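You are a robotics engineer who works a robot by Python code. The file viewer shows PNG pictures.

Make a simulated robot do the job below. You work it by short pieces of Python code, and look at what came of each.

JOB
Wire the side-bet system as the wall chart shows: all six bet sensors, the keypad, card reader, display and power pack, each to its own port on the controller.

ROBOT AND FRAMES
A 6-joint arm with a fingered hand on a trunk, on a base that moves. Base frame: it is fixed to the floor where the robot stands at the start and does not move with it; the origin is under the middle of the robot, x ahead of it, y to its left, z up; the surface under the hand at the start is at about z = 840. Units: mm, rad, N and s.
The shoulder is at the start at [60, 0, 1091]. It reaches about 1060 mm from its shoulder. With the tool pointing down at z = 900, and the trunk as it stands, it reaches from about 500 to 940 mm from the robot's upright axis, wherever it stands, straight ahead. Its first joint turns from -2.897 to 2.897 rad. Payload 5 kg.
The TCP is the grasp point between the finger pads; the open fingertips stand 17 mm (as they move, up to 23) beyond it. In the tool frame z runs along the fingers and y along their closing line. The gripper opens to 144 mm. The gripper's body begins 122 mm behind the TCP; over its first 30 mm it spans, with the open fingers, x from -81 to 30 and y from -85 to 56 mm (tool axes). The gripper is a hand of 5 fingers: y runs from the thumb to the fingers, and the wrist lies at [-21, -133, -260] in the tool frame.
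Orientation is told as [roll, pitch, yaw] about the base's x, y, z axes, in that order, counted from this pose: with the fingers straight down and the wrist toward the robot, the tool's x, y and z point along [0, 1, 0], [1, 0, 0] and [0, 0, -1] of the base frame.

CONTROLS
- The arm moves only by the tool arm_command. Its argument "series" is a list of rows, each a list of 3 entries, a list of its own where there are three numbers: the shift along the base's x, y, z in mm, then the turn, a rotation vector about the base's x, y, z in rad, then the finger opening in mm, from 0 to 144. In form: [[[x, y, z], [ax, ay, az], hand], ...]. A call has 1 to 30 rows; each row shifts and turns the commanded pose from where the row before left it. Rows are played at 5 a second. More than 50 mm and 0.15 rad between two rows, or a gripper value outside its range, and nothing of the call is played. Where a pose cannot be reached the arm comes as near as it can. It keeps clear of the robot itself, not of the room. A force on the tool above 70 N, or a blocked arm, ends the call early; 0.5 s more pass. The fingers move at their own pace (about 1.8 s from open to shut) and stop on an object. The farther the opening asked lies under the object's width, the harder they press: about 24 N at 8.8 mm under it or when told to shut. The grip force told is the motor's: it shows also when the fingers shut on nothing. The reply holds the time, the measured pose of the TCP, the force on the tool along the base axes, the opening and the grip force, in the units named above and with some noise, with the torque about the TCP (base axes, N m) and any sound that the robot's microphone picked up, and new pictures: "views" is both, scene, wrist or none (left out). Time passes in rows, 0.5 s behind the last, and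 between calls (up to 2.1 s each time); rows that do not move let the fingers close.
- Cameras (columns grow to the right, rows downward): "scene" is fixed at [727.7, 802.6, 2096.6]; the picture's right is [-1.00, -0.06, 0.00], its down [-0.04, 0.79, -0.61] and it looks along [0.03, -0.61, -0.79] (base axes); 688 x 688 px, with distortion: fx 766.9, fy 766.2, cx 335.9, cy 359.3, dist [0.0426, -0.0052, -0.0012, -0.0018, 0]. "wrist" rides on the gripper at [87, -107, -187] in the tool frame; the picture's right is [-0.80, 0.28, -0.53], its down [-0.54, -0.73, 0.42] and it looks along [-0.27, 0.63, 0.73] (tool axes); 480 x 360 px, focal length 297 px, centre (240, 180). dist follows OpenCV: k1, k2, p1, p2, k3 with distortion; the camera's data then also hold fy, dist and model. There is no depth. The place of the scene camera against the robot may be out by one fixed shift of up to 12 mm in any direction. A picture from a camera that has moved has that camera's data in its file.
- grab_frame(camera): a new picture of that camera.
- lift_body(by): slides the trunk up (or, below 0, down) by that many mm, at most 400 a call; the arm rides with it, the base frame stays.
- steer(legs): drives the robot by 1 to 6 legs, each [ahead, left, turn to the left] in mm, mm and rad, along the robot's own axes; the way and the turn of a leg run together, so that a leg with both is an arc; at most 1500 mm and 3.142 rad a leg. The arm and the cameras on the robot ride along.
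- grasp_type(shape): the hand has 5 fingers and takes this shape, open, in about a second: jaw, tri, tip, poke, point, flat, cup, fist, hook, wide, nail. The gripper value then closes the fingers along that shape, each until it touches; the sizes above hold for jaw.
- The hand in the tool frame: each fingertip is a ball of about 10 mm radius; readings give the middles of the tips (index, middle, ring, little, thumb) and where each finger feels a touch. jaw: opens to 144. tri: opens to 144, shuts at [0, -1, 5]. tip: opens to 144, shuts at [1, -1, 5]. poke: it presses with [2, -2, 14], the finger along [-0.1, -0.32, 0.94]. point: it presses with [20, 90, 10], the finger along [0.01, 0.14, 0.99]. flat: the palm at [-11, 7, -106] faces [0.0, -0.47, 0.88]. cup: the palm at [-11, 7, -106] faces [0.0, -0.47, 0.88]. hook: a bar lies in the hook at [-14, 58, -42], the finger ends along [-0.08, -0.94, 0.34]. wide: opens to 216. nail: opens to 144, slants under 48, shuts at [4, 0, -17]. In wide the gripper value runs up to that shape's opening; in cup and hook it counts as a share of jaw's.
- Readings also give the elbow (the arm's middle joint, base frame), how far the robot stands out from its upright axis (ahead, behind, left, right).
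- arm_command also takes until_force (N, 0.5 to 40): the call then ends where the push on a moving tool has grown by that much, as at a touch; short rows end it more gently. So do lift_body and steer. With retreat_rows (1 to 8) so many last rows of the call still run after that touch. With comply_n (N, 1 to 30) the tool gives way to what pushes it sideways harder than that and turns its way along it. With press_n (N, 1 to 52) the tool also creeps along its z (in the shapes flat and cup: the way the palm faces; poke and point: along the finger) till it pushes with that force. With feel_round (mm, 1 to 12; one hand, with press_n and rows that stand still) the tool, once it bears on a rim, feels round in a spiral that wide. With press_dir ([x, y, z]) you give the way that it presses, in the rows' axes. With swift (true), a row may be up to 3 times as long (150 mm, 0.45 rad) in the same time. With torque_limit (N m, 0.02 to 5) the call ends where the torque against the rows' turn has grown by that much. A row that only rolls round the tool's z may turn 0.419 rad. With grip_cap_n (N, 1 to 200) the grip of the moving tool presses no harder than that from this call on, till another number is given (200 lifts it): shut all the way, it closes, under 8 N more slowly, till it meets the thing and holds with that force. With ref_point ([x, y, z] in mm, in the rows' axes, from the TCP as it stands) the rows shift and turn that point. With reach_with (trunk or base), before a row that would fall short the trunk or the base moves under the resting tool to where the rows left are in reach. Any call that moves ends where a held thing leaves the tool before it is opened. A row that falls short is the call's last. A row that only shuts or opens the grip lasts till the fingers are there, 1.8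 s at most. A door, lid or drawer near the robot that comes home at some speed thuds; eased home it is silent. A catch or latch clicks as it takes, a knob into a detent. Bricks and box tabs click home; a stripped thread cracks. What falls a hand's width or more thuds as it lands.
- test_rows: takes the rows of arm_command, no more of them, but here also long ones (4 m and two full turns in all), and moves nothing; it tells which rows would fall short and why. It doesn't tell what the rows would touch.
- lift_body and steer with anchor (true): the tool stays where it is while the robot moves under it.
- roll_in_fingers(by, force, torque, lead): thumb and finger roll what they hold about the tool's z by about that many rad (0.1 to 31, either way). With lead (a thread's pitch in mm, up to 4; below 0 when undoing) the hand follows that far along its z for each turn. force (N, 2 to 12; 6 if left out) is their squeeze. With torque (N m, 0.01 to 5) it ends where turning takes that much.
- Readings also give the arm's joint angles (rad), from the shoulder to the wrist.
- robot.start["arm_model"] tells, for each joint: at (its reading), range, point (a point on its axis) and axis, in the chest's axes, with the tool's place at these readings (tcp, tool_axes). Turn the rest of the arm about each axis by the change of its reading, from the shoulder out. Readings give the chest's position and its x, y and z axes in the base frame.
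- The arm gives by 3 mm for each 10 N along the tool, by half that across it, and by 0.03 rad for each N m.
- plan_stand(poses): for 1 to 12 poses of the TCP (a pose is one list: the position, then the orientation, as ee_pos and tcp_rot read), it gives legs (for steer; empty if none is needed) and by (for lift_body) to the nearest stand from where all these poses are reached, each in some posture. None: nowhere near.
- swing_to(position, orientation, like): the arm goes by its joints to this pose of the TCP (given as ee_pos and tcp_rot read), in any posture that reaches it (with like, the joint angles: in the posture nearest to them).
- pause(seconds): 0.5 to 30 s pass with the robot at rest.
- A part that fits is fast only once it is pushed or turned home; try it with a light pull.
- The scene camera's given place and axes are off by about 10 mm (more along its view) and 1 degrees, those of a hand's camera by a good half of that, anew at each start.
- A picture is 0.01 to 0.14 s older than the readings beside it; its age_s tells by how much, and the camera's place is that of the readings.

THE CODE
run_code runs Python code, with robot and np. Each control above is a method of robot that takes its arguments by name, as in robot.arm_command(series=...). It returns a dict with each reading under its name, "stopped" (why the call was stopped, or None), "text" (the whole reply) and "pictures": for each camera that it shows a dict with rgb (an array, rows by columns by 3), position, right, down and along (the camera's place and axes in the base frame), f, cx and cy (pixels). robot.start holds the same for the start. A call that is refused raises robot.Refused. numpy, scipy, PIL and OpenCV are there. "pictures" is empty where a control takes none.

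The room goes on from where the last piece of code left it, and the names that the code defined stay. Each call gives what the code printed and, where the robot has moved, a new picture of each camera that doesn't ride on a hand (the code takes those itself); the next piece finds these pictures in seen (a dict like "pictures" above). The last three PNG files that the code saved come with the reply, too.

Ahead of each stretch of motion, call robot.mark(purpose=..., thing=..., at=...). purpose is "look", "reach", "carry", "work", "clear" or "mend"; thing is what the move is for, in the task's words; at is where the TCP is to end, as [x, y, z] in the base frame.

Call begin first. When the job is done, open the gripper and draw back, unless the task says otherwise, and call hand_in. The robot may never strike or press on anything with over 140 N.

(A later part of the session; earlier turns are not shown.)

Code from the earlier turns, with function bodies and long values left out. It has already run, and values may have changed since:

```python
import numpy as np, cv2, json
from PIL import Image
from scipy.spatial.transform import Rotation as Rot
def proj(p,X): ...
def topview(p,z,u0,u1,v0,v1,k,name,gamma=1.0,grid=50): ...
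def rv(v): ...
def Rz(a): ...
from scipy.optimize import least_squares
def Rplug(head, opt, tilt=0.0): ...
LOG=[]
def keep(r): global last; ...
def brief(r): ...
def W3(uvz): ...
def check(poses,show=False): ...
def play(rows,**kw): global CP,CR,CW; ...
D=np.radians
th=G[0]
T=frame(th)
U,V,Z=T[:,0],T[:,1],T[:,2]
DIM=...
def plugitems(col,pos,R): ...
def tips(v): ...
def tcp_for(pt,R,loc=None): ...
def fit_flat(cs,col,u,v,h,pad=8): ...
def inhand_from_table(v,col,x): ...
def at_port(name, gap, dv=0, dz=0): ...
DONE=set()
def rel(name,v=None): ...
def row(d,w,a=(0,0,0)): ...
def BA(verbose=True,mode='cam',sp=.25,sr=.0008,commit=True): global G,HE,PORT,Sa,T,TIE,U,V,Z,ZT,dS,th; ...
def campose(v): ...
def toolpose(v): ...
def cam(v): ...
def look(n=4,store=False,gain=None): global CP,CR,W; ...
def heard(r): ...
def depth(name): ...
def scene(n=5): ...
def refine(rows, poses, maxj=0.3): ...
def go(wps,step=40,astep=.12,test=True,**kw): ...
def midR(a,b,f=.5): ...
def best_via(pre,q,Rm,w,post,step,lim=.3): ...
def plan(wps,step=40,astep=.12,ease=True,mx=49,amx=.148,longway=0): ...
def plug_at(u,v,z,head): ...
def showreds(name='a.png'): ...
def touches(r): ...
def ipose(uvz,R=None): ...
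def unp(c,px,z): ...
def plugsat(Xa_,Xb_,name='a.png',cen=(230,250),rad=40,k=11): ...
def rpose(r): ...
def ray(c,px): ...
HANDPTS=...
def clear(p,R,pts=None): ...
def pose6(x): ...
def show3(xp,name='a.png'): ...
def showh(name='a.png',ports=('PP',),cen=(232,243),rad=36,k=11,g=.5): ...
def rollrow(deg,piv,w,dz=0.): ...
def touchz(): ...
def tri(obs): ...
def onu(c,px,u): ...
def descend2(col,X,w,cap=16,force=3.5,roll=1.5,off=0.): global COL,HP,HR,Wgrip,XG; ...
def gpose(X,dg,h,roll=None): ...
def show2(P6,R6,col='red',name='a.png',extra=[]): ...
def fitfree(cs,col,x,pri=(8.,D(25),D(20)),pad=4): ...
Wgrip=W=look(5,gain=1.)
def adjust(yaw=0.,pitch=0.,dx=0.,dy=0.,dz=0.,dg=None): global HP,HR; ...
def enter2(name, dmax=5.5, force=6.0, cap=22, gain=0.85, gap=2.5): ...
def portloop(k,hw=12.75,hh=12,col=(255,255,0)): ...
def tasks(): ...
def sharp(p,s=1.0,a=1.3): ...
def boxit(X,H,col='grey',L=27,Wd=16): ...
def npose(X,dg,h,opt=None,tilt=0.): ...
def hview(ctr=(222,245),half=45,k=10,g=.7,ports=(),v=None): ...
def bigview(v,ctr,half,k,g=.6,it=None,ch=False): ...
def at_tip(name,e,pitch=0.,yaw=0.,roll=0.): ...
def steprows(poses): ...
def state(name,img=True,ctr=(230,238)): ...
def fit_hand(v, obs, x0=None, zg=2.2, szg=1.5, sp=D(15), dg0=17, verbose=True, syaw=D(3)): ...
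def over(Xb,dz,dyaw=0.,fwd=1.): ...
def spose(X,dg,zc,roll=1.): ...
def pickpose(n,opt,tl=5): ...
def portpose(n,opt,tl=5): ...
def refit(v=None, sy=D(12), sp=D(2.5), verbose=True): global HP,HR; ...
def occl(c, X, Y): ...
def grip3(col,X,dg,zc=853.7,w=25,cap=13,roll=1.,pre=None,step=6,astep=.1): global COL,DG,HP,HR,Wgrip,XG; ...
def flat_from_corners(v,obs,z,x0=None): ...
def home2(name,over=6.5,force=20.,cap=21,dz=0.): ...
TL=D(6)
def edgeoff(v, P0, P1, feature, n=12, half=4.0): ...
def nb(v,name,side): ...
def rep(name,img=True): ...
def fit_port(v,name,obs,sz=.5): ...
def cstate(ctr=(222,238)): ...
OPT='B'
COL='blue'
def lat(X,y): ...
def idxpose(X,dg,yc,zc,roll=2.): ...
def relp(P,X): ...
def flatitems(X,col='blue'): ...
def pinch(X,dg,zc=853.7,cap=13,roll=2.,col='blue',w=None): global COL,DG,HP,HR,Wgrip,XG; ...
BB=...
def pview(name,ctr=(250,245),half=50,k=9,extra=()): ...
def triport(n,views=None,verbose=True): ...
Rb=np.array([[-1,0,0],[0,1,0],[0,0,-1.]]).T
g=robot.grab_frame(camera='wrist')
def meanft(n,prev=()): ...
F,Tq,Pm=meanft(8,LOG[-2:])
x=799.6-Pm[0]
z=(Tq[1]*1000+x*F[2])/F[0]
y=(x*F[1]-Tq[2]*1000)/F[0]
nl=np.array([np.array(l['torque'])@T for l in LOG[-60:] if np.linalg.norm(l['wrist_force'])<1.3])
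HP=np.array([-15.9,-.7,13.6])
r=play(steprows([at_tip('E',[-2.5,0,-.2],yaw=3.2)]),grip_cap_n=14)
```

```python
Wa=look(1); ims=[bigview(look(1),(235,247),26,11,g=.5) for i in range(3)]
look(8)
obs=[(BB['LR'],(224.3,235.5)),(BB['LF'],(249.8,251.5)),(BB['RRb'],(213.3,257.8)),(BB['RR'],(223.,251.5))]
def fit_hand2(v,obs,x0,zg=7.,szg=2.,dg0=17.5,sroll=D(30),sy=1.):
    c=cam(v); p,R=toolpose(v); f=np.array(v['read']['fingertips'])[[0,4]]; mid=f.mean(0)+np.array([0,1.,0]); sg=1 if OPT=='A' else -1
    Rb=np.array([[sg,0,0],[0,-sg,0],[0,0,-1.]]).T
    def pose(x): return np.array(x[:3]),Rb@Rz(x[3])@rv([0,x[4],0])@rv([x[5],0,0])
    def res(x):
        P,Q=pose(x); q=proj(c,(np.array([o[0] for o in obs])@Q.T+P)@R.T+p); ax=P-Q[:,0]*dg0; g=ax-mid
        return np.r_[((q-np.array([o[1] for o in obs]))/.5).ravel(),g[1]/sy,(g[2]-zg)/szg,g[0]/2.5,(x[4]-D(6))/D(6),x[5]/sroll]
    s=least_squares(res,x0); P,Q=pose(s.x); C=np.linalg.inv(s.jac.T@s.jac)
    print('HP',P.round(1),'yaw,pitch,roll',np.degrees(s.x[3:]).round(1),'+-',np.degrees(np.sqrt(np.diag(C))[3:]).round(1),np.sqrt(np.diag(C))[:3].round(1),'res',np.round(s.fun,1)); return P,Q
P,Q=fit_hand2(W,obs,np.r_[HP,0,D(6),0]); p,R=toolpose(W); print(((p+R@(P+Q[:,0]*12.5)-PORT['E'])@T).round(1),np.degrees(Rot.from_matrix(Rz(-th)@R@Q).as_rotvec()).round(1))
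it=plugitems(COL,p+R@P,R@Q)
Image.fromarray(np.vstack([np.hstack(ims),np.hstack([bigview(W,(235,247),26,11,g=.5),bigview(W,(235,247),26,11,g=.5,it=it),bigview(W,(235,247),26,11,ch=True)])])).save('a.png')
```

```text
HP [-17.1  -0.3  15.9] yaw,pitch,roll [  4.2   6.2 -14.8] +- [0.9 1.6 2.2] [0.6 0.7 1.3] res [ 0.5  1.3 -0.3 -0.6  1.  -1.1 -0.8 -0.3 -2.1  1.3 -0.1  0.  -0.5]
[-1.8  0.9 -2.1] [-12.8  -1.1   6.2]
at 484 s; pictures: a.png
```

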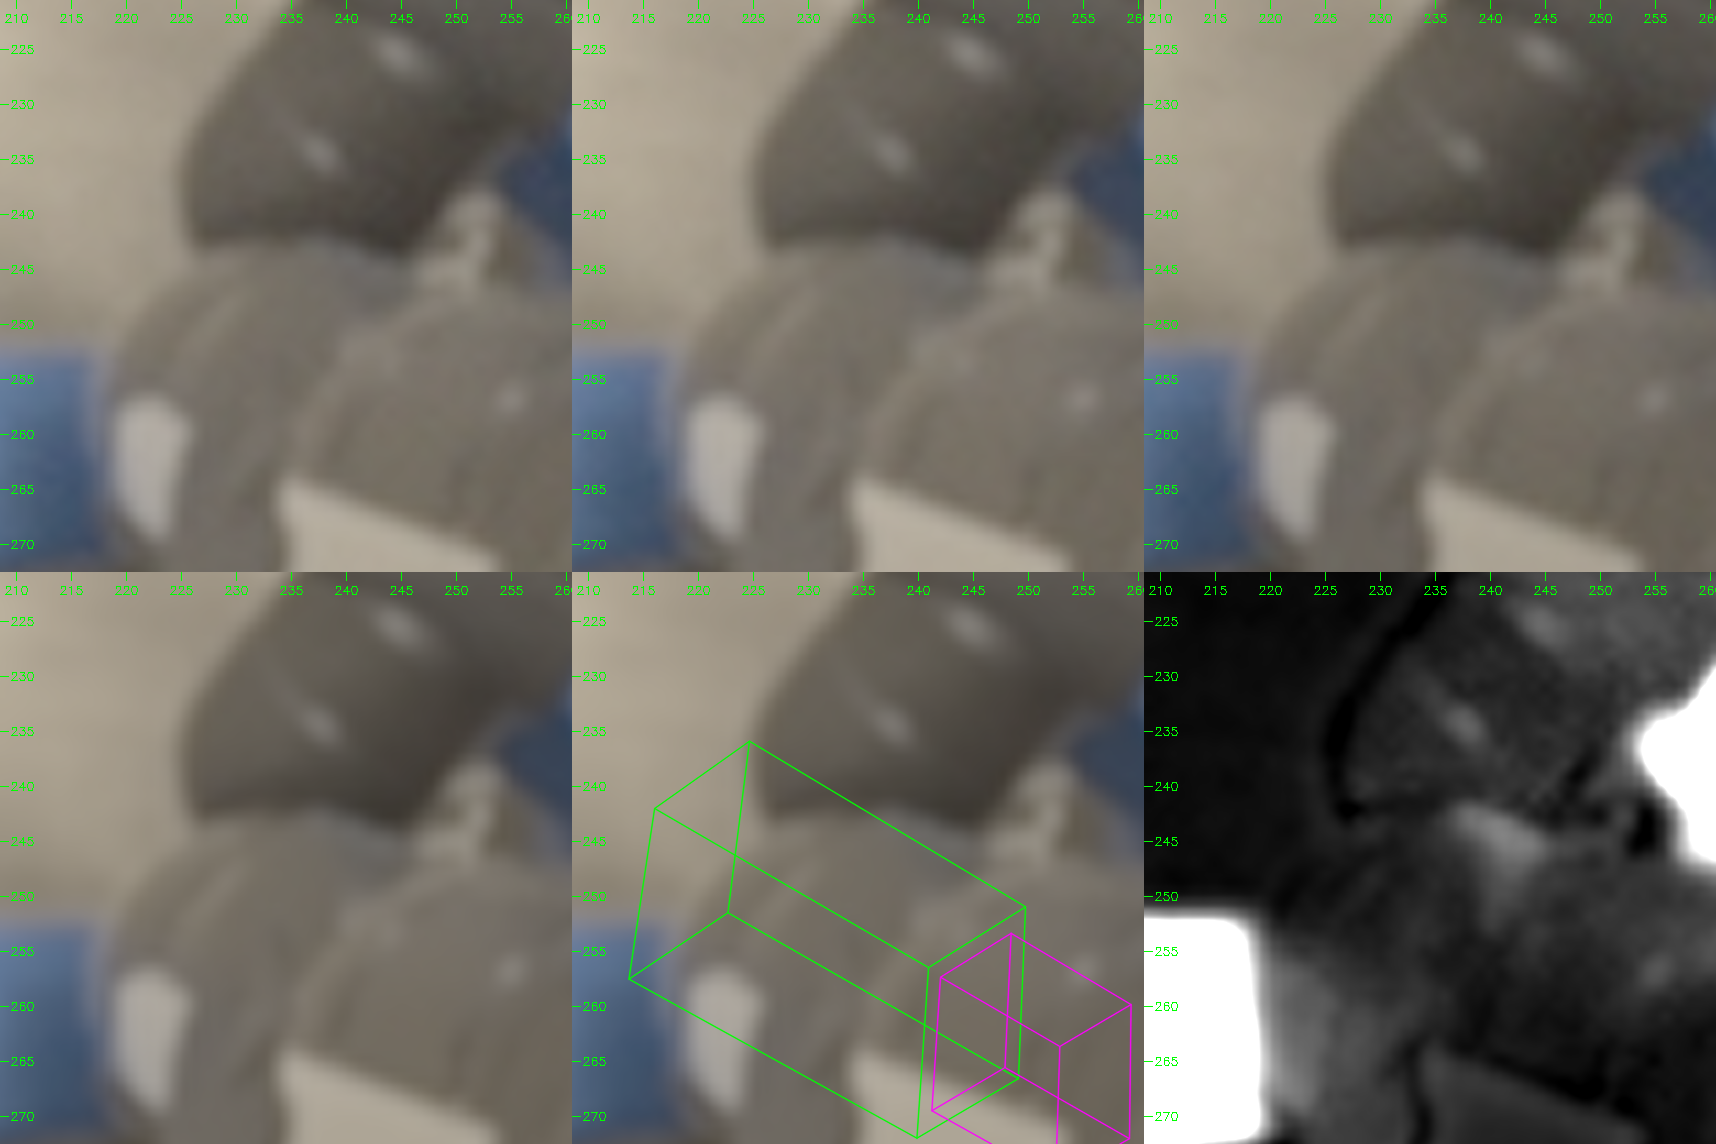

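```python
look(6); Image.fromarray(cv2.resize(np.clip(W['f32'],0,255).astype(np.uint8),None,fx=2,fy=2,interpolation=cv2.INTER_CUBIC)).save('b.png')
Image.fromarray(bigview(W,(205,258),45,10,g=.55)).save('a.png')
SC=scene(6); topview(SC,846,600,860,-120,200,4,'c.png',grid=20); print(HANDPTS)
```

```text
[[ -16.   53.  -39.   11.]
 [ -39.   50.  -48.   11.]
 [ -60.   42.  -65.   10.]
 [ -14.   25.  -42.   10.]
 [ -38.   22.  -50.   10.]
 [ -56.   18.  -65.   10.]
 [   5.   45.  -40.   11.]
 [   9.   50. -100.   14.]
 [ -16.   50. -100.   14.]
 [ -40.   48. -105.   14.]
 [ -64.   42. -112.   14.]
 [ -68.    0. -130.   14.]
 [ -68.  -40. -160.   14.]
 [  10.  -55.  -70.   22.]
 [   0.  -35.  -25.   12.]
 [  87. -107. -187.   22.]]
at 484 s; pictures: b.png, a.png, c.png
```

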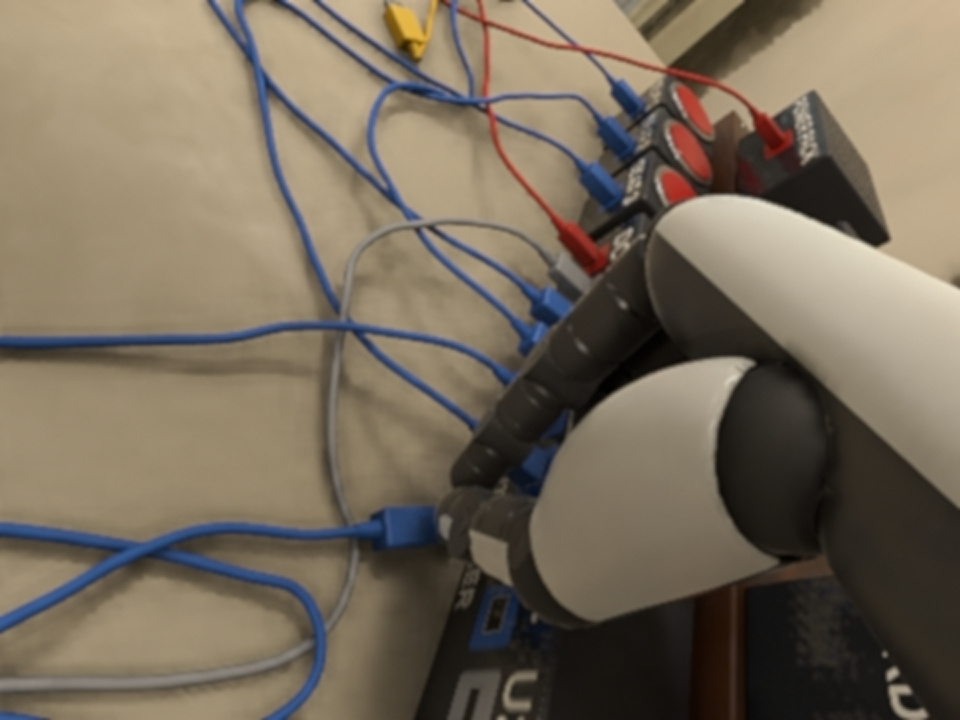

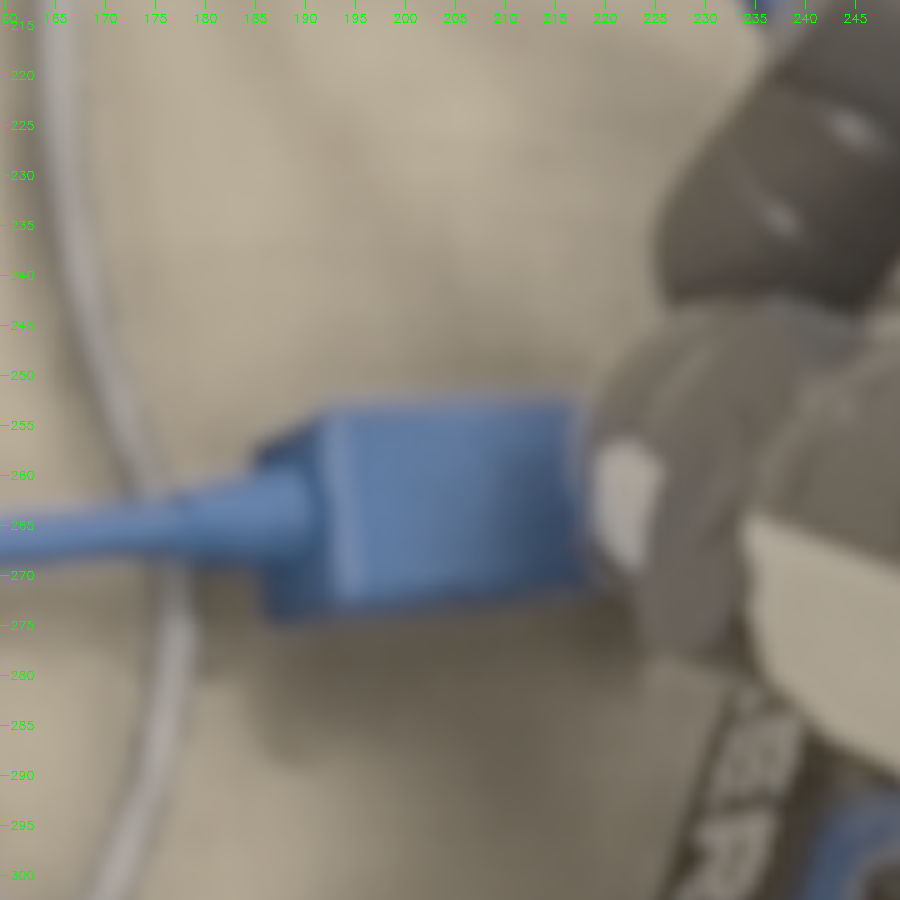

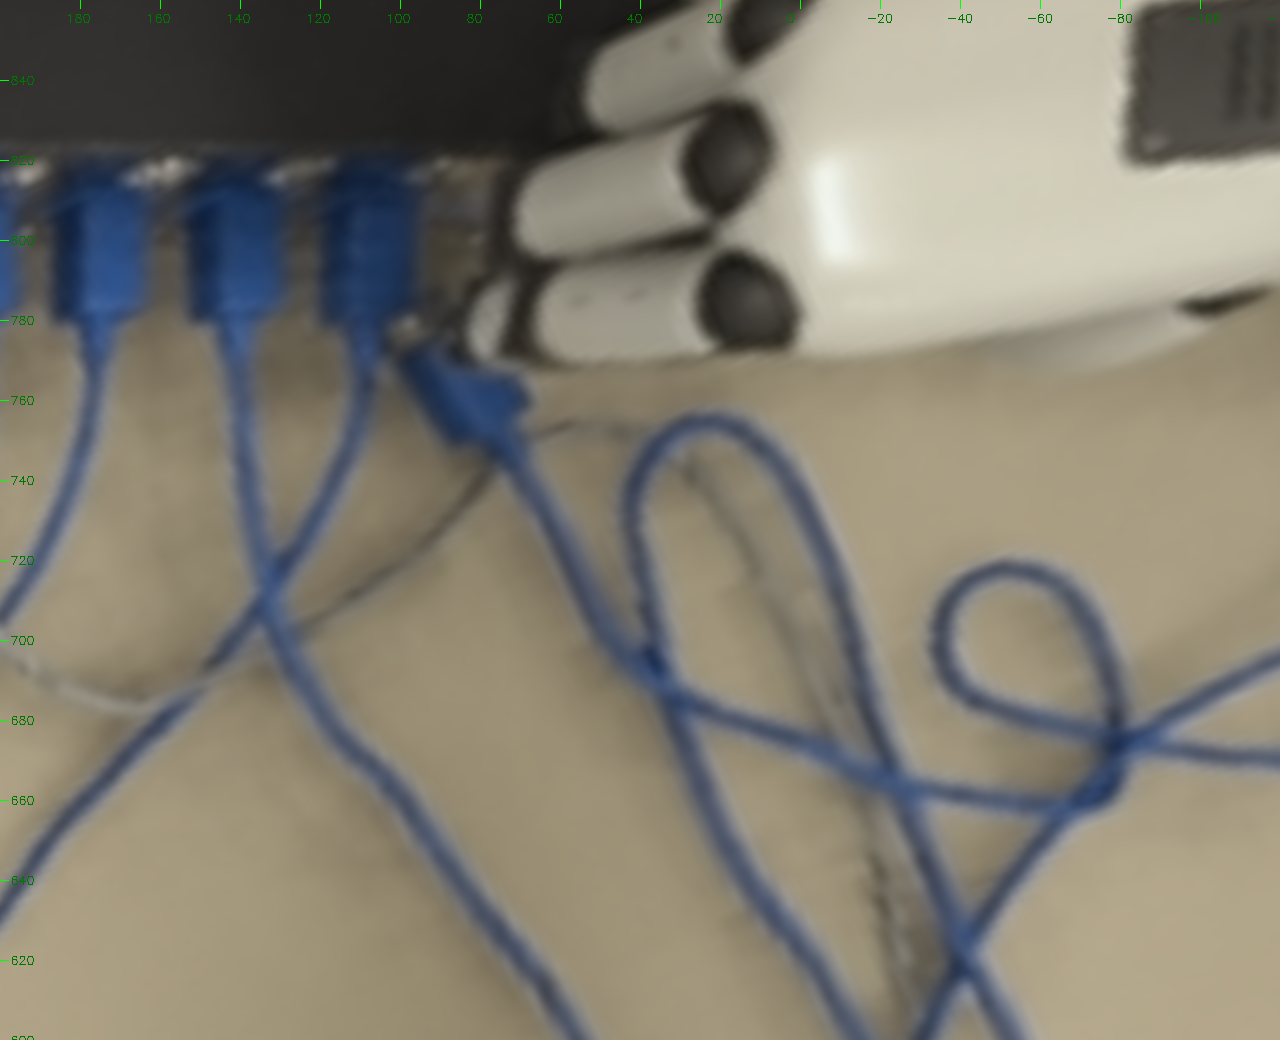

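```python
BB['LRb']=[-27.1,7.3,-5.4]
obs=[(BB['LR'],(192.5,252.7)),(BB['RR'],(194.2,273.)),(BB['RRb'],(186.3,275.2)),(BB['LRb'],(184.6,257.)),(BB['LF'],(217.7,252.1))]
X,res=flat_from_corners(W,obs,846.5,[775,92,D(35)]); print(X[:2].round(1),np.degrees(X[2]).round(1),res.round(1))
X2=fit_flat([cam(W)],'blue',*X); print(X2[:2].round(1),np.degrees(X2[2]).round(1))
Image.fromarray(bigview(W,(205,258),35,12,g=.55,it=flatitems(X))).save('a.png')
pg,Rg=spose(X,18.5,853.7,2.); print((pg@T).round(1),clear(pg,Rg))
pre=(CP-U*8-V*9,midR(CR,Rg,.2),6)
wp=[pre,(pg+Z*17,Rg,24),(pg+Z*2.5,Rg,24)]
rows,poses=refine(*plan(wp,10,.12)); print(check(poses)); print(robot.test_rows(series=rows)['text']); print([clear(*p) for p in poses]); print([j['range'] for j in robot.start['arm_model']['joints']] if 'joints' in robot.start['arm_model'] else robot.start['arm_model'].keys())
```

```text
[774.1  92.5] 35.2 [-0.9  1.1 -0.3 -0.4  0.4 -0.2  0.  -0.3  1.  -0.1]
[773.7  92.4] 34.6
[758.3  82.4 858.5] (np.float64(4.2), 'low', 13)
(np.float64(6.572649848034777e-05), np.float64(0.16505651669021004), array([-0.105,  0.936,  0.   ,  0.874, -0.017,  1.975, -2.829]))
every row is in reach
fingertips at the last pose, as now bent (base frame): [[737.0, -178.0, 856.0], [747.0, -193.0, 935.0], [770.0, -191.0, 948.0], [785.0, -189.0, 958.0], [743.0, -196.0, 857.0]]
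[(np.float64(18.3), 'low', 1), (np.float64(21.6), 'low', 4), (np.float64(20.8), 'low', 14), (np.float64(15.8), 'low', 14), (np.float64(12.0), 'low', 14), (np.float64(10.6), 'low', 14), (np.float64(9.4), 'low', 13), (np.float64(5.6), 'low', 13)]
dict_keys(['at', 'range', 'point', 'axis', 'slides', 'tcp', 'tool_axes'])
at 484 s; pictures: scene, a.png
```

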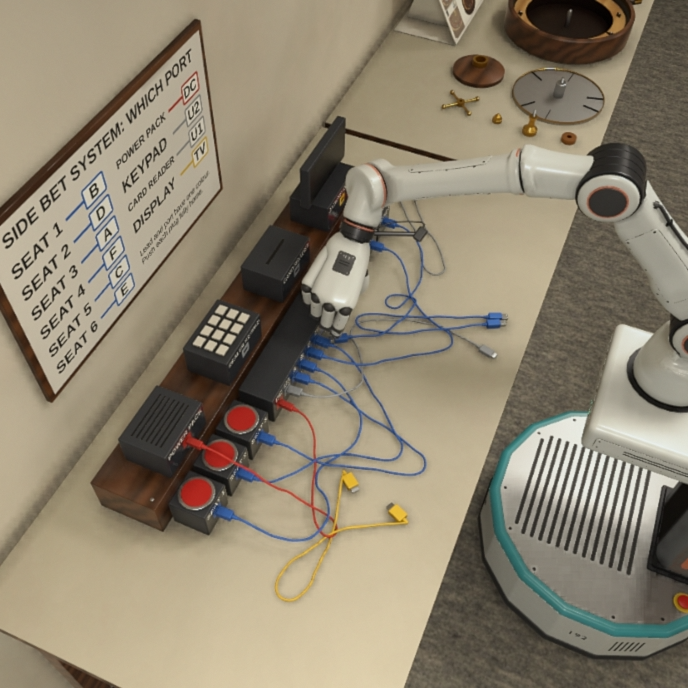

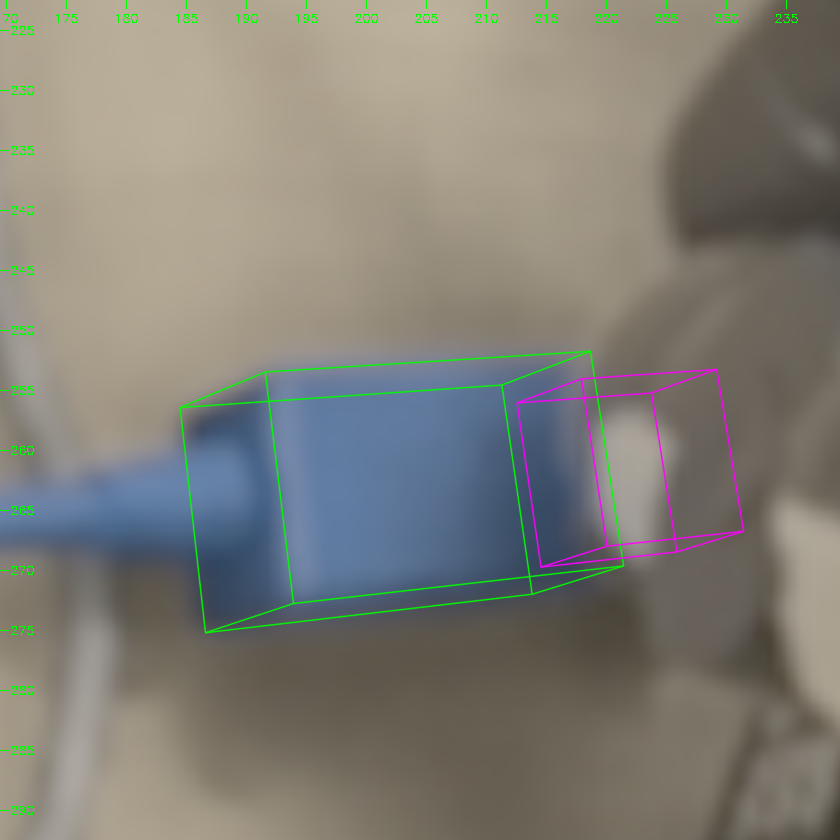

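```python
X=(X+X2)/2; Xh=X.copy()
def spose2(X,dg,zc,roll=2.,dyaw=-2.):
    R=Rplug(X[2]+D(dyaw),OPT,TL)@rv([-D(roll),0,0]); return tcp_for(W3([X[0]-dg*np.cos(X[2]),X[1]-dg*np.sin(X[2]),zc]),R),R
pg,Rg=spose2(X,19,853.5)
robot.mark(purpose='mend',thing='seat 6 plug that slipped from the fingers',at=pg.tolist())
wp=[(CP-U*8-V*9,midR(CR,Rg,.2),6),(pg+Z*17,Rg,23),(pg+Z*2.5,Rg,23)]
rows,poses=refine(*plan(wp,10,.12)); r=play(rows,until_force=5); brief(r)
look(2,gain=1.); look(3); X=fit_flat([cam(W)],'blue',*X); print(X[:2].round(1),np.degrees(X[2]).round(1),relp(tips(W),X).tolist(),touchz())
Image.fromarray(np.hstack([bigview(W,(235,250),45,10,g=.6),bigview(W,(235,250),45,10,g=.6,it=flatitems(X))])).save('a.png')
```

```text
t 486.5 uvz [759.1  82.5 859.7] rot [-0.102, -0.031, 1.79] F(uvz) [ 0.7 -0.5  0.4] w 23.7 g 0.1 stop None
[775.1  91.7] 34.2 [[-19.7, 20.6, 855.9], [-19.7, -22.0, 855.0]] []
at 486 s; pictures: scene, a.png
```

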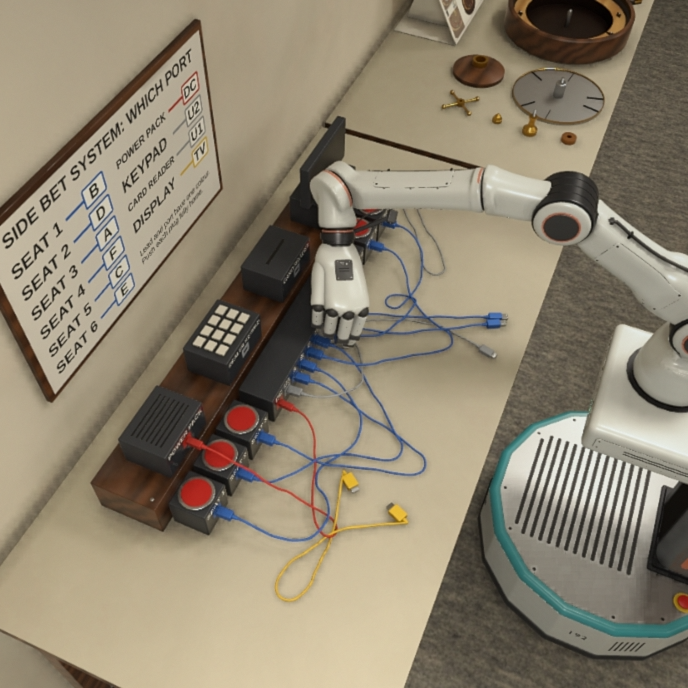

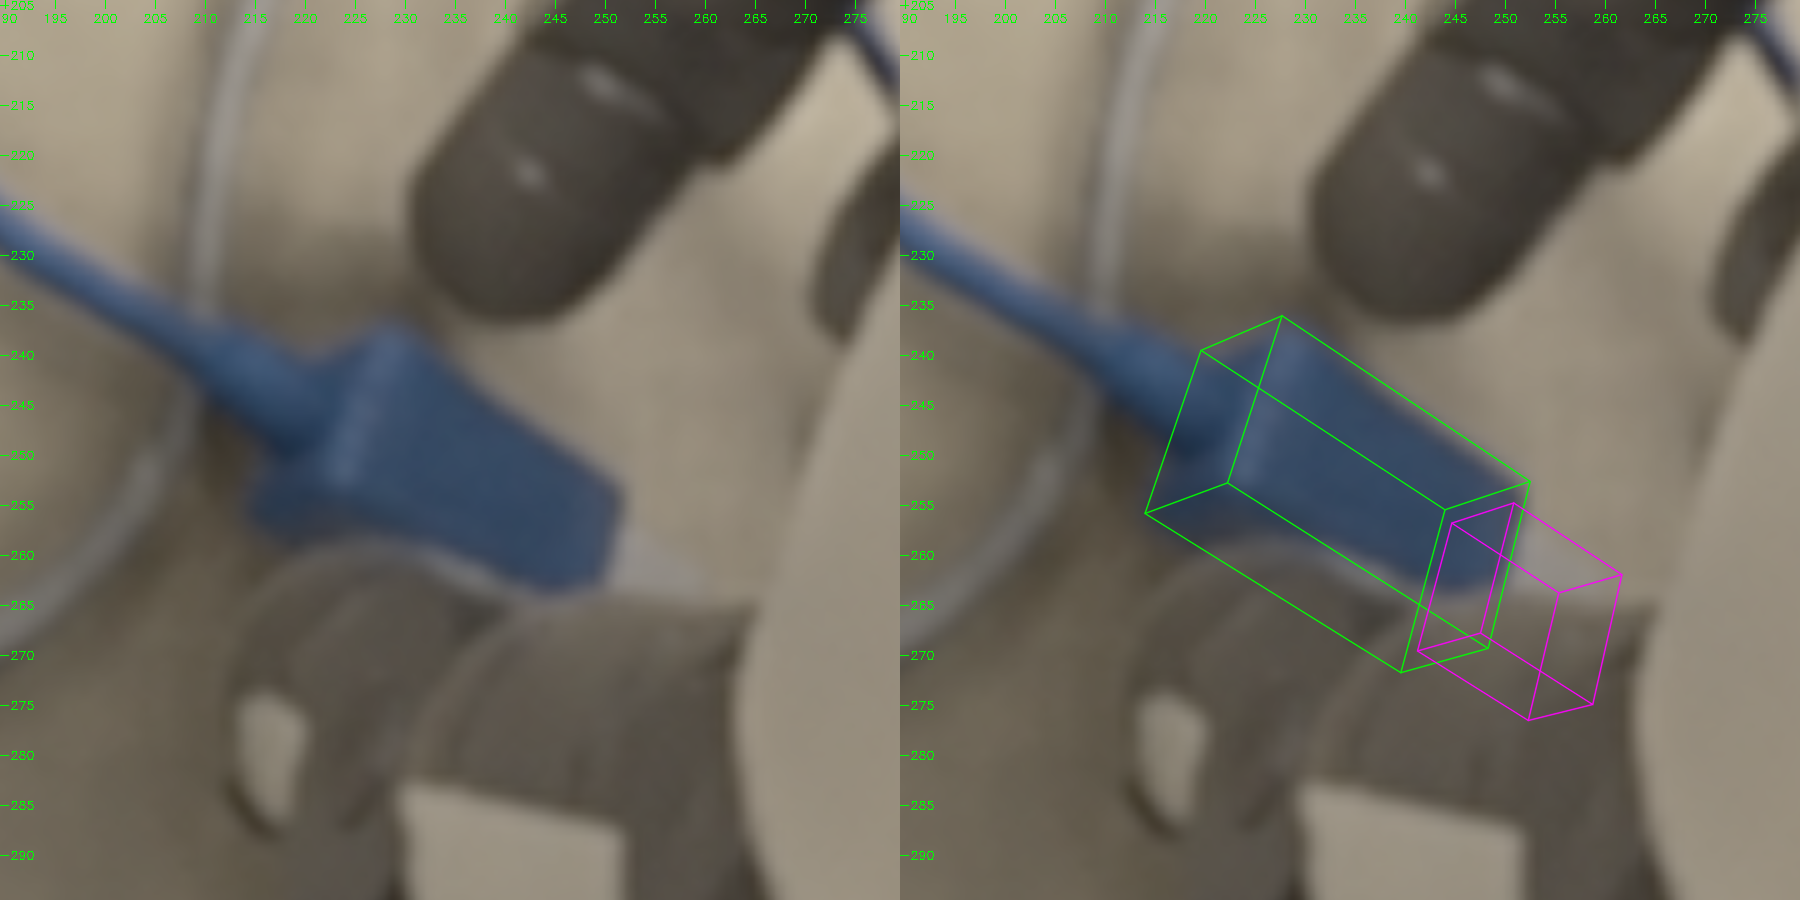

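```python
COL='blue'; DG=19.
pg,Rg=spose2(X,19,853.3); d=(pg-CP)@T; a=Rot.from_matrix(Rg@CR.T).as_rotvec()@T
r=play([row(d,19,a),row([0,0,0],0)],grip_cap_n=10); brief(r)
if r['grip_force']<5: r=play([row([0,0,0],0)],grip_cap_n=10); brief(r)
look(1,gain=1.); Wgrip=look(3,store=True); XG=fit_flat([cam(W)],'blue',*X); HP,HR=inhand_from_table(W,'blue',XG); adjust(dx=.2,dy=-.3)
print(XG[:2].round(1),np.degrees(XG[2]).round(1),'HP',HP.round(1),np.degrees(HR[1,0]).round(1),relp(tips(W),XG).tolist(),touchz())
assert abs(HP[0]+18)<3 and abs(HP[1])<3 and abs(np.degrees(HR[1,0]))<6
robot.mark(purpose='carry',thing='seat 6 lead to port E',at=at_port('E',-12)[0].tolist())
wp=[(*plug_at(773,90,858,26),0),(*at_tip('E',[-9,-3,0],yaw=6),0),(*at_tip('E',[-3.5,-.3,-.2],yaw=3),0)]
rows,poses=refine(*plan(wp,10,.12)); r=play(rows,grip_cap_n=10); brief(r)
look(1,gain=1.); look(3); e=rel('E',W); print(W['read']['fingertips'][0::4],(tips(W)@T).round(1).tolist(),touchz())
p,R=toolpose(W); it=plugitems(COL,p+R@HP,R@HR)+plugitems('blue',PORT['D'],Rz(th))[:1]
Image.fromarray(np.hstack([bigview(Wgrip,(235,245),26,11,g=.5),bigview(W,(235,245),26,11,g=.5),bigview(W,(235,245),26,11,g=.5,it=it)])).save('a.png')
```

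```text
t 487.6 uvz [757.6  83.8 858.4] rot [-0.101, -0.037, 1.78] F(uvz) [-0.   0.1  2. ] w 15.6 g 10.1 stop None
[773.9  92.2] 35.4 HP [-17.8  -0.8  13.9] 3.1 [[-18.8, 15.4, 854.3], [-19.6, -17.0, 853.6]] [array([753.5,  86.9, 854.5]), array([765.3,  68.9, 847.9])]
t 489.3 uvz [765.6  95.3 884.5] rot [-0.103, -0.037, 1.22] F(uvz) [0.6 0.  0.7] w 14.5 g 10.0 stop None
tip-port uvz [-2.94  0.18 -0.82] roll,pitch,yaw [-0.03 -0.2   3.31]
[[1.2, 14.1, 4.7], [0.3, -18.1, 4.2]] [[764.3, 108.6, 880.4], [765.3, 76.4, 879.8]] [array([764.7, 100.9, 879.7]), array([764.7,  85.3, 879.8])]
at 490 s; pictures: scene, a.png
```

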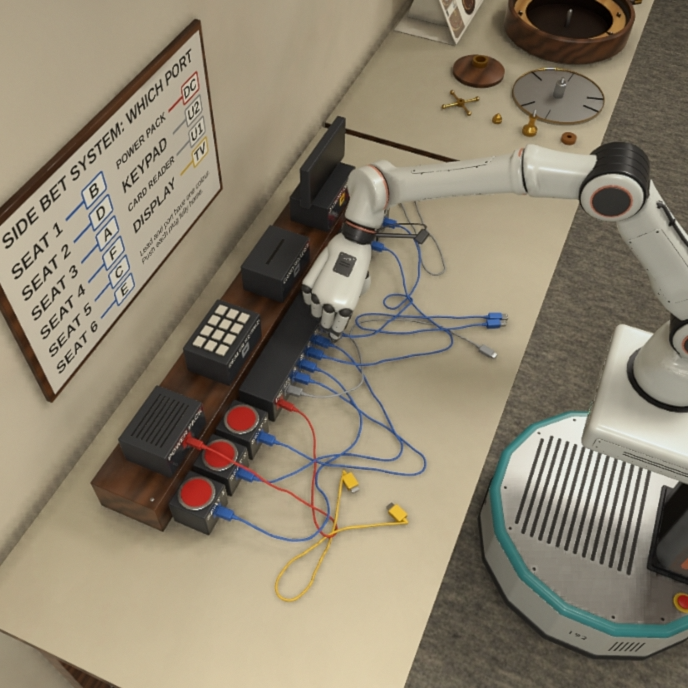

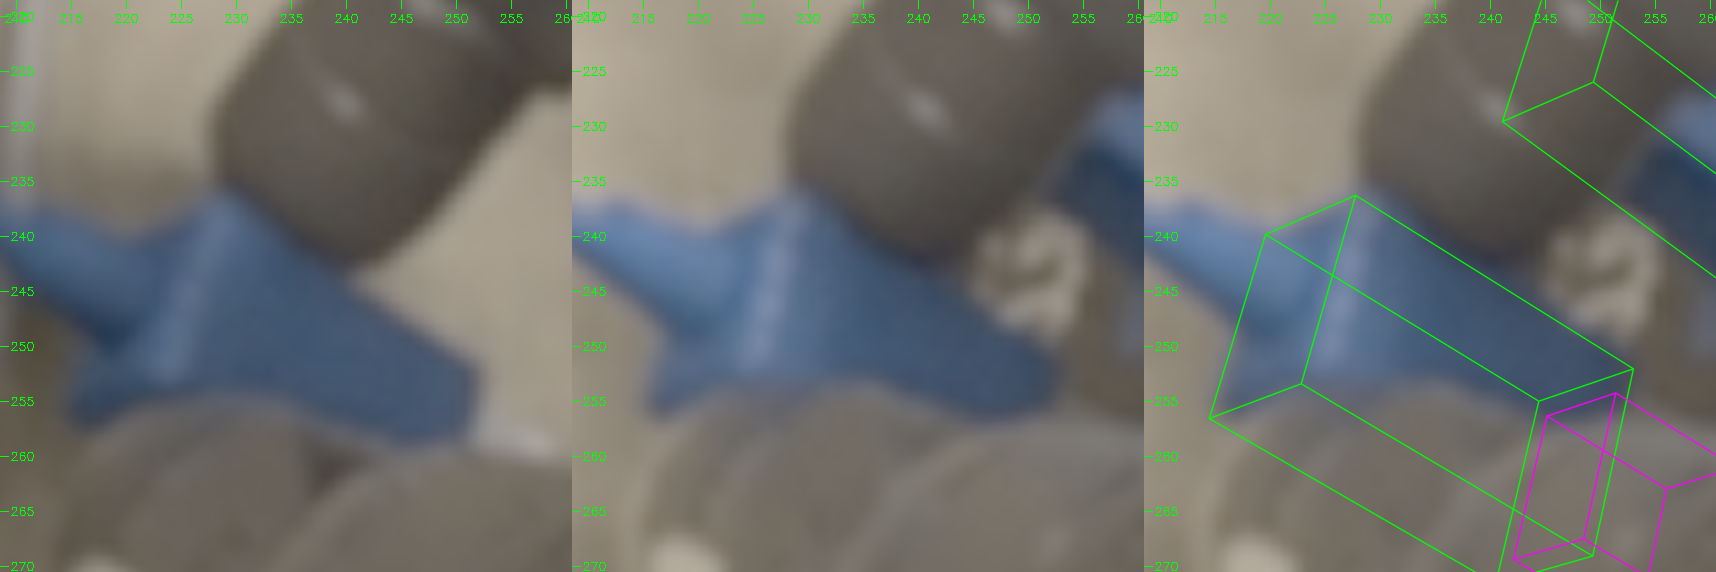

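```python
obs0=[(BB['LR'],(228.,235.8)),(BB['LF'],(252.7,251.9)),(BB['RRb'],(214.3,256.5)),(BB['RR'],(222.7,253.))]
obs=[(BB['LR'],(228.3,235.2)),(BB['LF'],(253.2,250.5)),(BB['RRb'],(215.5,256.2)),(BB['RR'],(224.1,252.4))]
P0,Q0=fit_hand2(Wgrip,obs0,np.r_[HP,0,D(6),0],zg=7.4,szg=.7,dg0=19,sroll=D(6))
P,Q=fit_hand2(W,obs,np.r_[HP,0,D(6),0],zg=7.4,szg=.7,dg0=19,sroll=D(6)); p,R=toolpose(W)
print(((p+R@(P+Q[:,0]*12.5)-PORT['E'])@T).round(1),np.degrees(Rot.from_matrix(Rz(-th)@R@Q).as_rotvec()).round(1))
P1=HP+(P-P0); Q1=Q@Q0.T@HR
print(((p+R@(P1+Q1[:,0]*12.5)-PORT['E'])@T).round(1),np.degrees(Rot.from_matrix(Rz(-th)@R@Q1).as_rotvec()).round(1))
```

```text
HP [-17.6  -0.5  14. ] yaw,pitch,roll [ 3.3  6.3 -1.5] +- [1.  1.6 2.2] [0.4 0.5 0.8] res [-0.8  0.9  0.1  0.   0.5 -1.   0.2 -0.  -0.5  0.   0.2  0.1 -0.3]
HP [-18.    0.7  13.9] yaw,pitch,roll [ 4.9  6.6 -3.3] +- [1.  1.5 2.1] [0.4 0.5 0.8] res [-0.4  0.8 -0.  -0.   0.4 -0.8  0.   0.   0.1 -0.2  0.   0.1 -0.5]
[-2.8  2.1 -0.9] [-1.7  0.4  5.2]
[-2.7  1.8 -0.7] [-2.  -0.   4.9]
at 490 s; pictures: none, as the robot has not moved
```

```python
HP,HR=P1,Q1
robot.mark(purpose='work',thing='push the seat 6 plug into port E',at=at_port('E',-12)[0].tolist())
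ps=[at_tip('E',[-2.7,0,-.3],yaw=3.6),at_tip('E',[-1,0,-.3],yaw=3.6),at_tip('E',[1.5,0,-.3],yaw=3.6),at_tip('E',[4,0,-.3],yaw=3.3),at_tip('E',[6,0,-.3],yaw=3.)]
r=play(steprows(ps),until_force=6.5,grip_cap_n=14); brief(r)
look(1,gain=1.); look(3); e=rel('E',W); print(W['read']['fingertips'][0::4],(tips(W)@T).round(1).tolist(),touchz(),r['torque']); pview('E',(240,240),36,12,extra=plugitems('blue',PORT['D'],Rz(th))[:1])
```

```text
t 491.1 uvz [773.6  92.9 884.6] rot [-0.1, -0.069, 1.185] F(uvz) [-3.8  0.9  1.6] w 13.9 g 14.0 stop None
tip-port uvz [ 5.15 -0.06 -1.12] roll,pitch,yaw [-0.08  0.19  2.93]
[[1.2, 14.1, 4.7], [0.0, -17.3, 2.8]] [[772.6, 107.7, 880.5], [772.6, 76.2, 880.3]] [array([772.2, 100. , 879.8]), array([771.6,  84.8, 879.3])] [0.01, 0.01, 0.02]
at 491 s; pictures: scene, a.png
```

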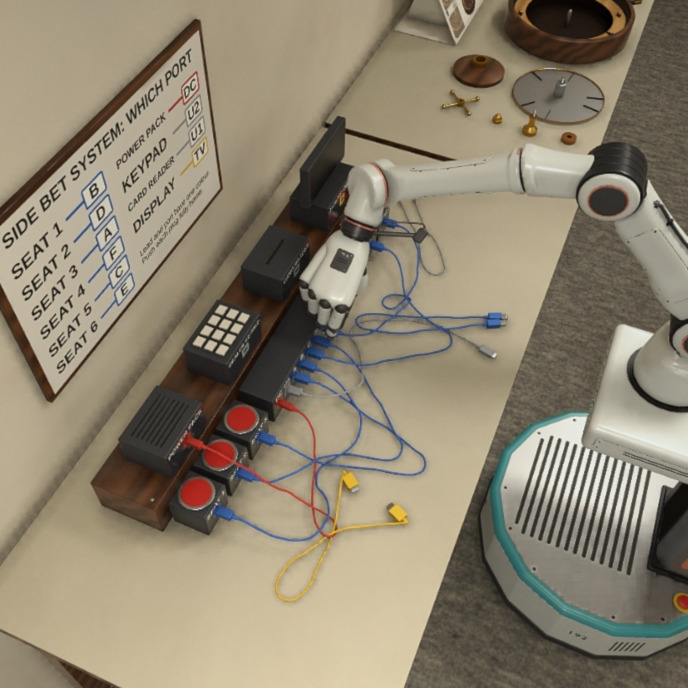

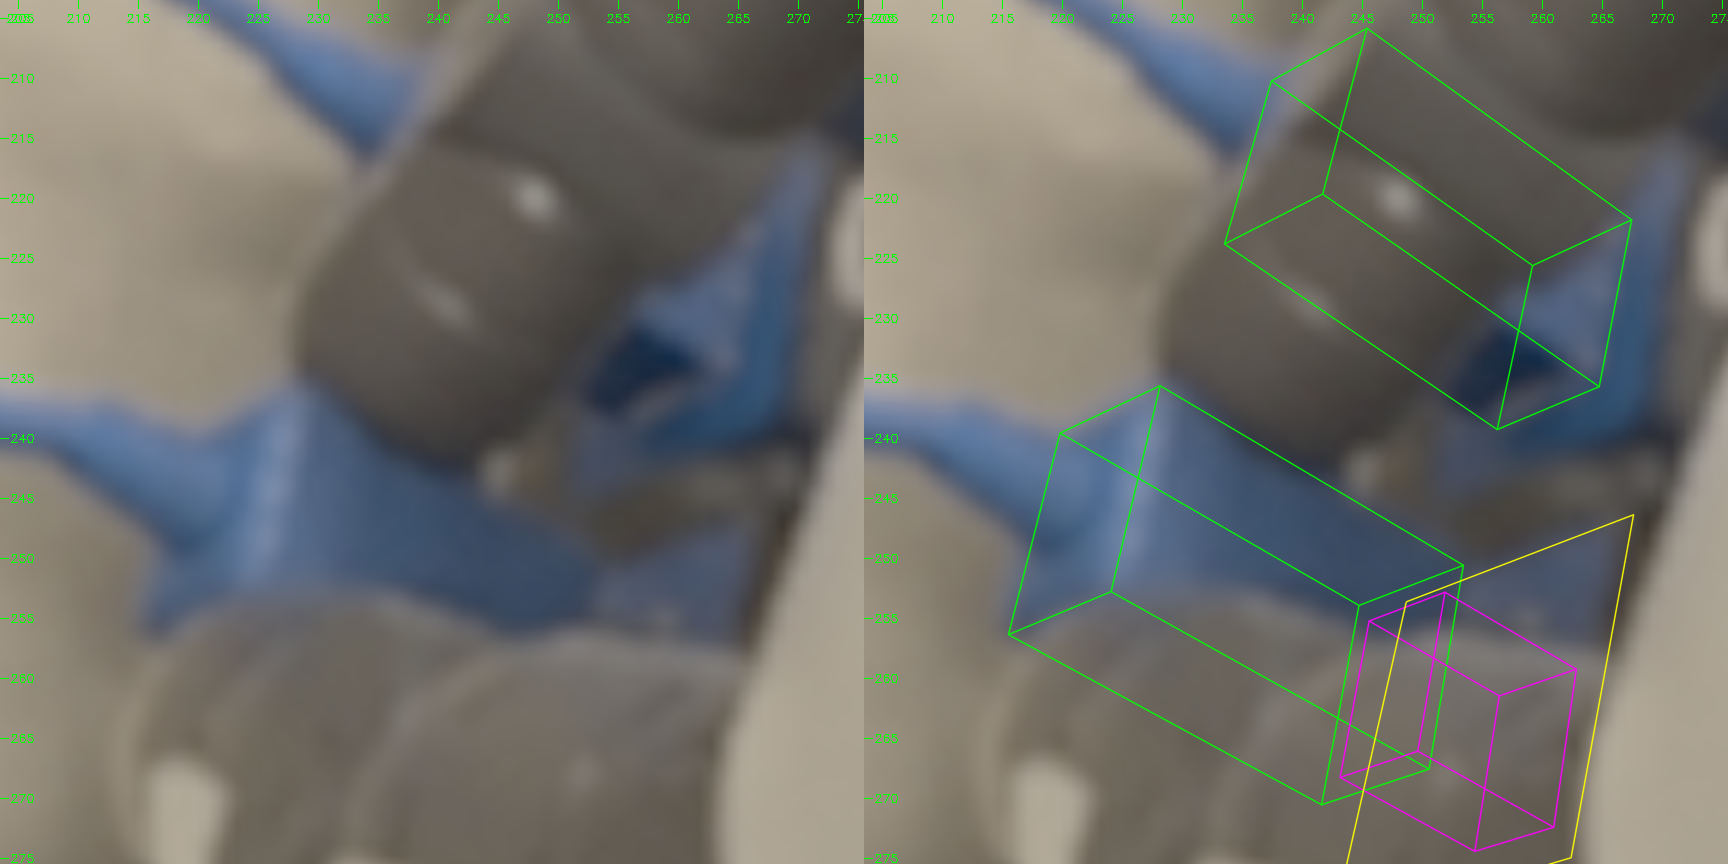

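```python
def home3(name,yaw0,yaw1=1.,over=6.5,force=20.,cap=21,dv=0.,dz=0.):
    e=depth(name); end=DIM[COL]['tl']-1+over; k=max(2,int(np.ceil((end-e[0])/2.5)))
    ps=[at_tip(name,[e[0]+(end-e[0])*s,e[1]+(dv-e[1])*min(1,2*s),e[2]+(dz-e[2])*min(1,2*s)],yaw=yaw0+(yaw1-yaw0)*min(1,1.6*s)) for s in np.arange(1,k+1)/k]
    r=play(steprows(ps),until_force=force,grip_cap_n=cap); brief(r); look(3,gain=1.); e=depth(name); print('depth',e.round(1),heard(r),r['fingertips'][0::4],touchz())
    if any('snap' in h for h in heard(r)): DONE.add(name)
    return r,e
r,e=home3('E',2.9,1.5,dz=-.5); pview('E',(240,240),36,12,extra=plugitems('blue',PORT['D'],Rz(th))[:1])
```

```text
t 492.7 uvz [782.1  95.1 887.2] rot [-0.1, -0.072, 1.165] F(uvz) [-12.3   0.3   2.6] w 11.9 g 21.1 stop None
depth [14.1  0.6  1.5] ['heard: snap'] [[3.2, 13.9, 6.1], [2.4, -17.6, 4.0]] [array([779.6, 102. , 882.1]), array([778.9,  86.4, 881.9])]
at 493 s; pictures: scene, a.png
```

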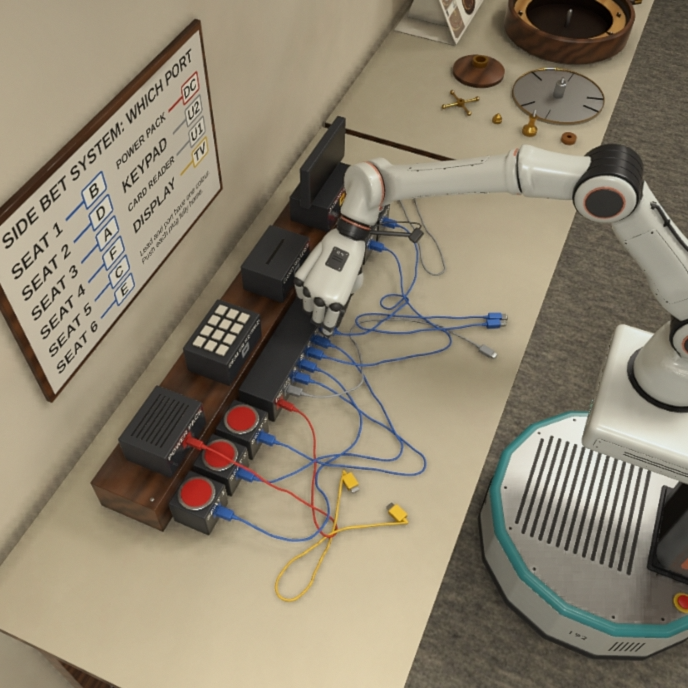

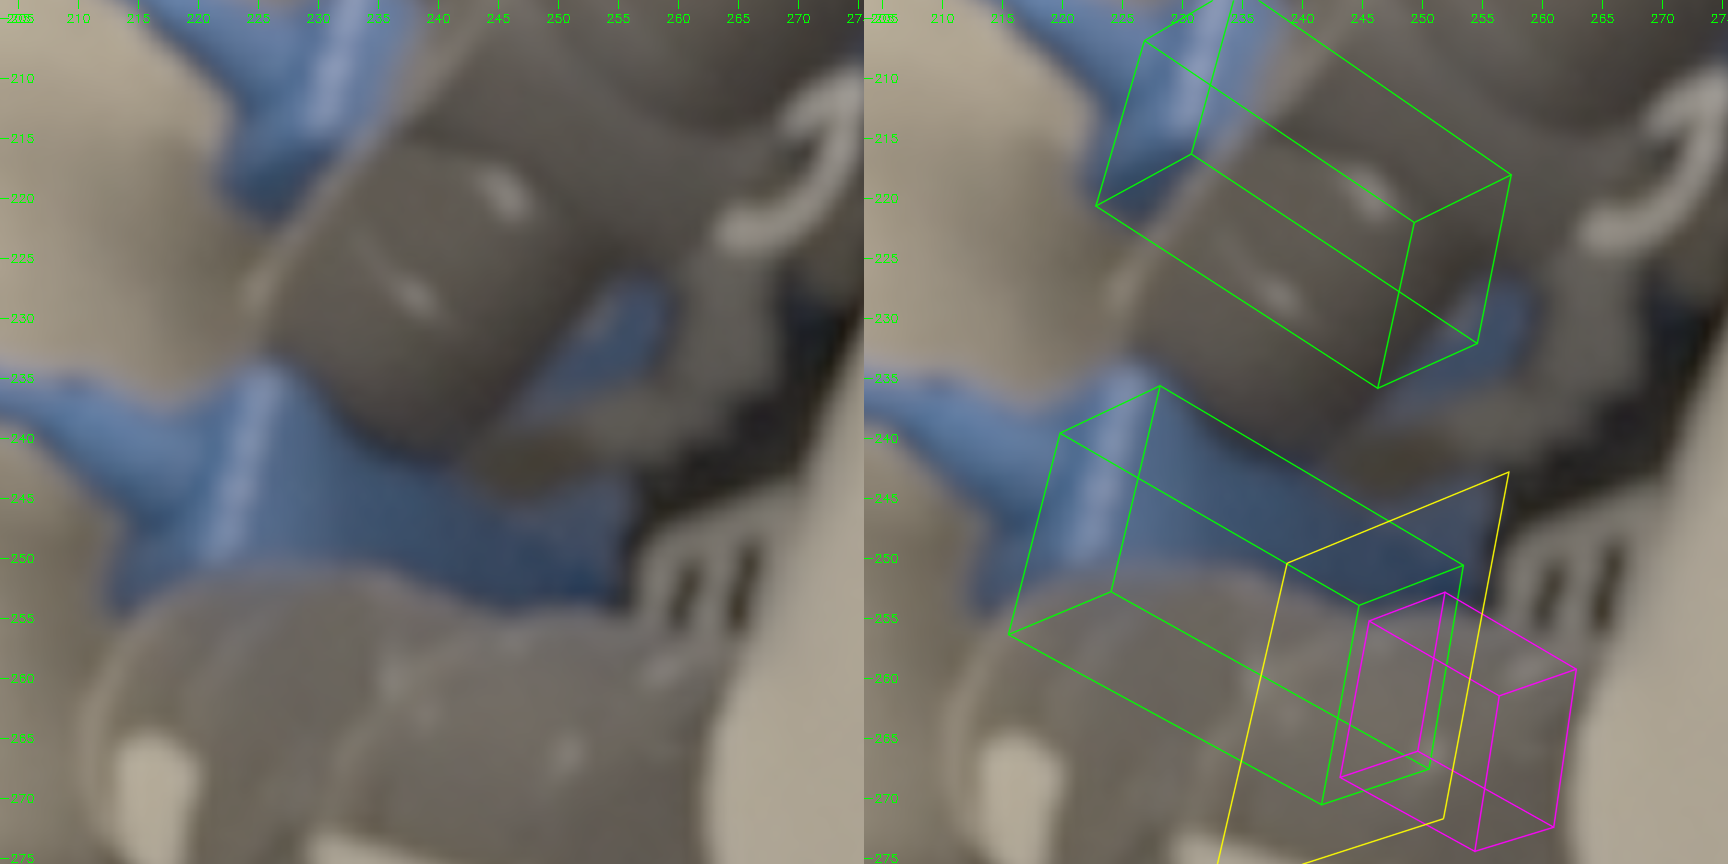

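```python
SC=scene(6); topview(SC,846,430,600,-170,30,6,'b.png',grid=20)
robot.mark(purpose='clear',thing='seat 6 plug in port E',at=(CP-U*20+Z*35).tolist())
r=play([row([-3.5,-.5,-1],0),row([0,-1.5,0],17),row([-1,-.5,6],17),row([-4,-1,12],19)],grip_cap_n=12); brief(r)
look(2,gain=1.); We=look(3)
X5=np.array([472,-90,D(-152)])
pg,Rg=spose2(X5,45,895)
robot.mark(purpose='reach',thing='blue lead for seat 4',at=spose2(X5,19,853.5)[0].tolist())
wp=best_via([(CP-U*30+Z*22-V*6,CR,22)],W3([640,0,935]),midR(CR,Rg),22,[(pg+Z*12+U*10,Rg,22),(pg,Rg,22)],38)
r=go(wp,step=38,astep=.135)
look(2,gain=1.); look(6,store=True)
ctr=proj(cam(W),W3([490,-88,846])).astype(int).ravel(); print(ctr)
Image.fromarray(bigview(W,ctr,50,10,g=.6)).save('a.png')
```

```text
t 494.1 uvz [777.9  90.5 902.9] rot [-0.107, -0.071, 1.16] F(uvz) [-0.3 -0.  -0.4] w 19.2 g 0.1 stop None
via (20, 10, 6) jump 0.29 end q [-0.48 -0.08  0.    2.25 -1.14  1.43  1.51]
t 500.0 uvz [512.7 -68.6 900.9] rot [-0.105, -0.042, -1.466] F(uvz) [0.2 0.2 0.3] w 19.0 g 0.0 stop None
[226 269]
at 500 s; pictures: scene, b.png, a.png
```

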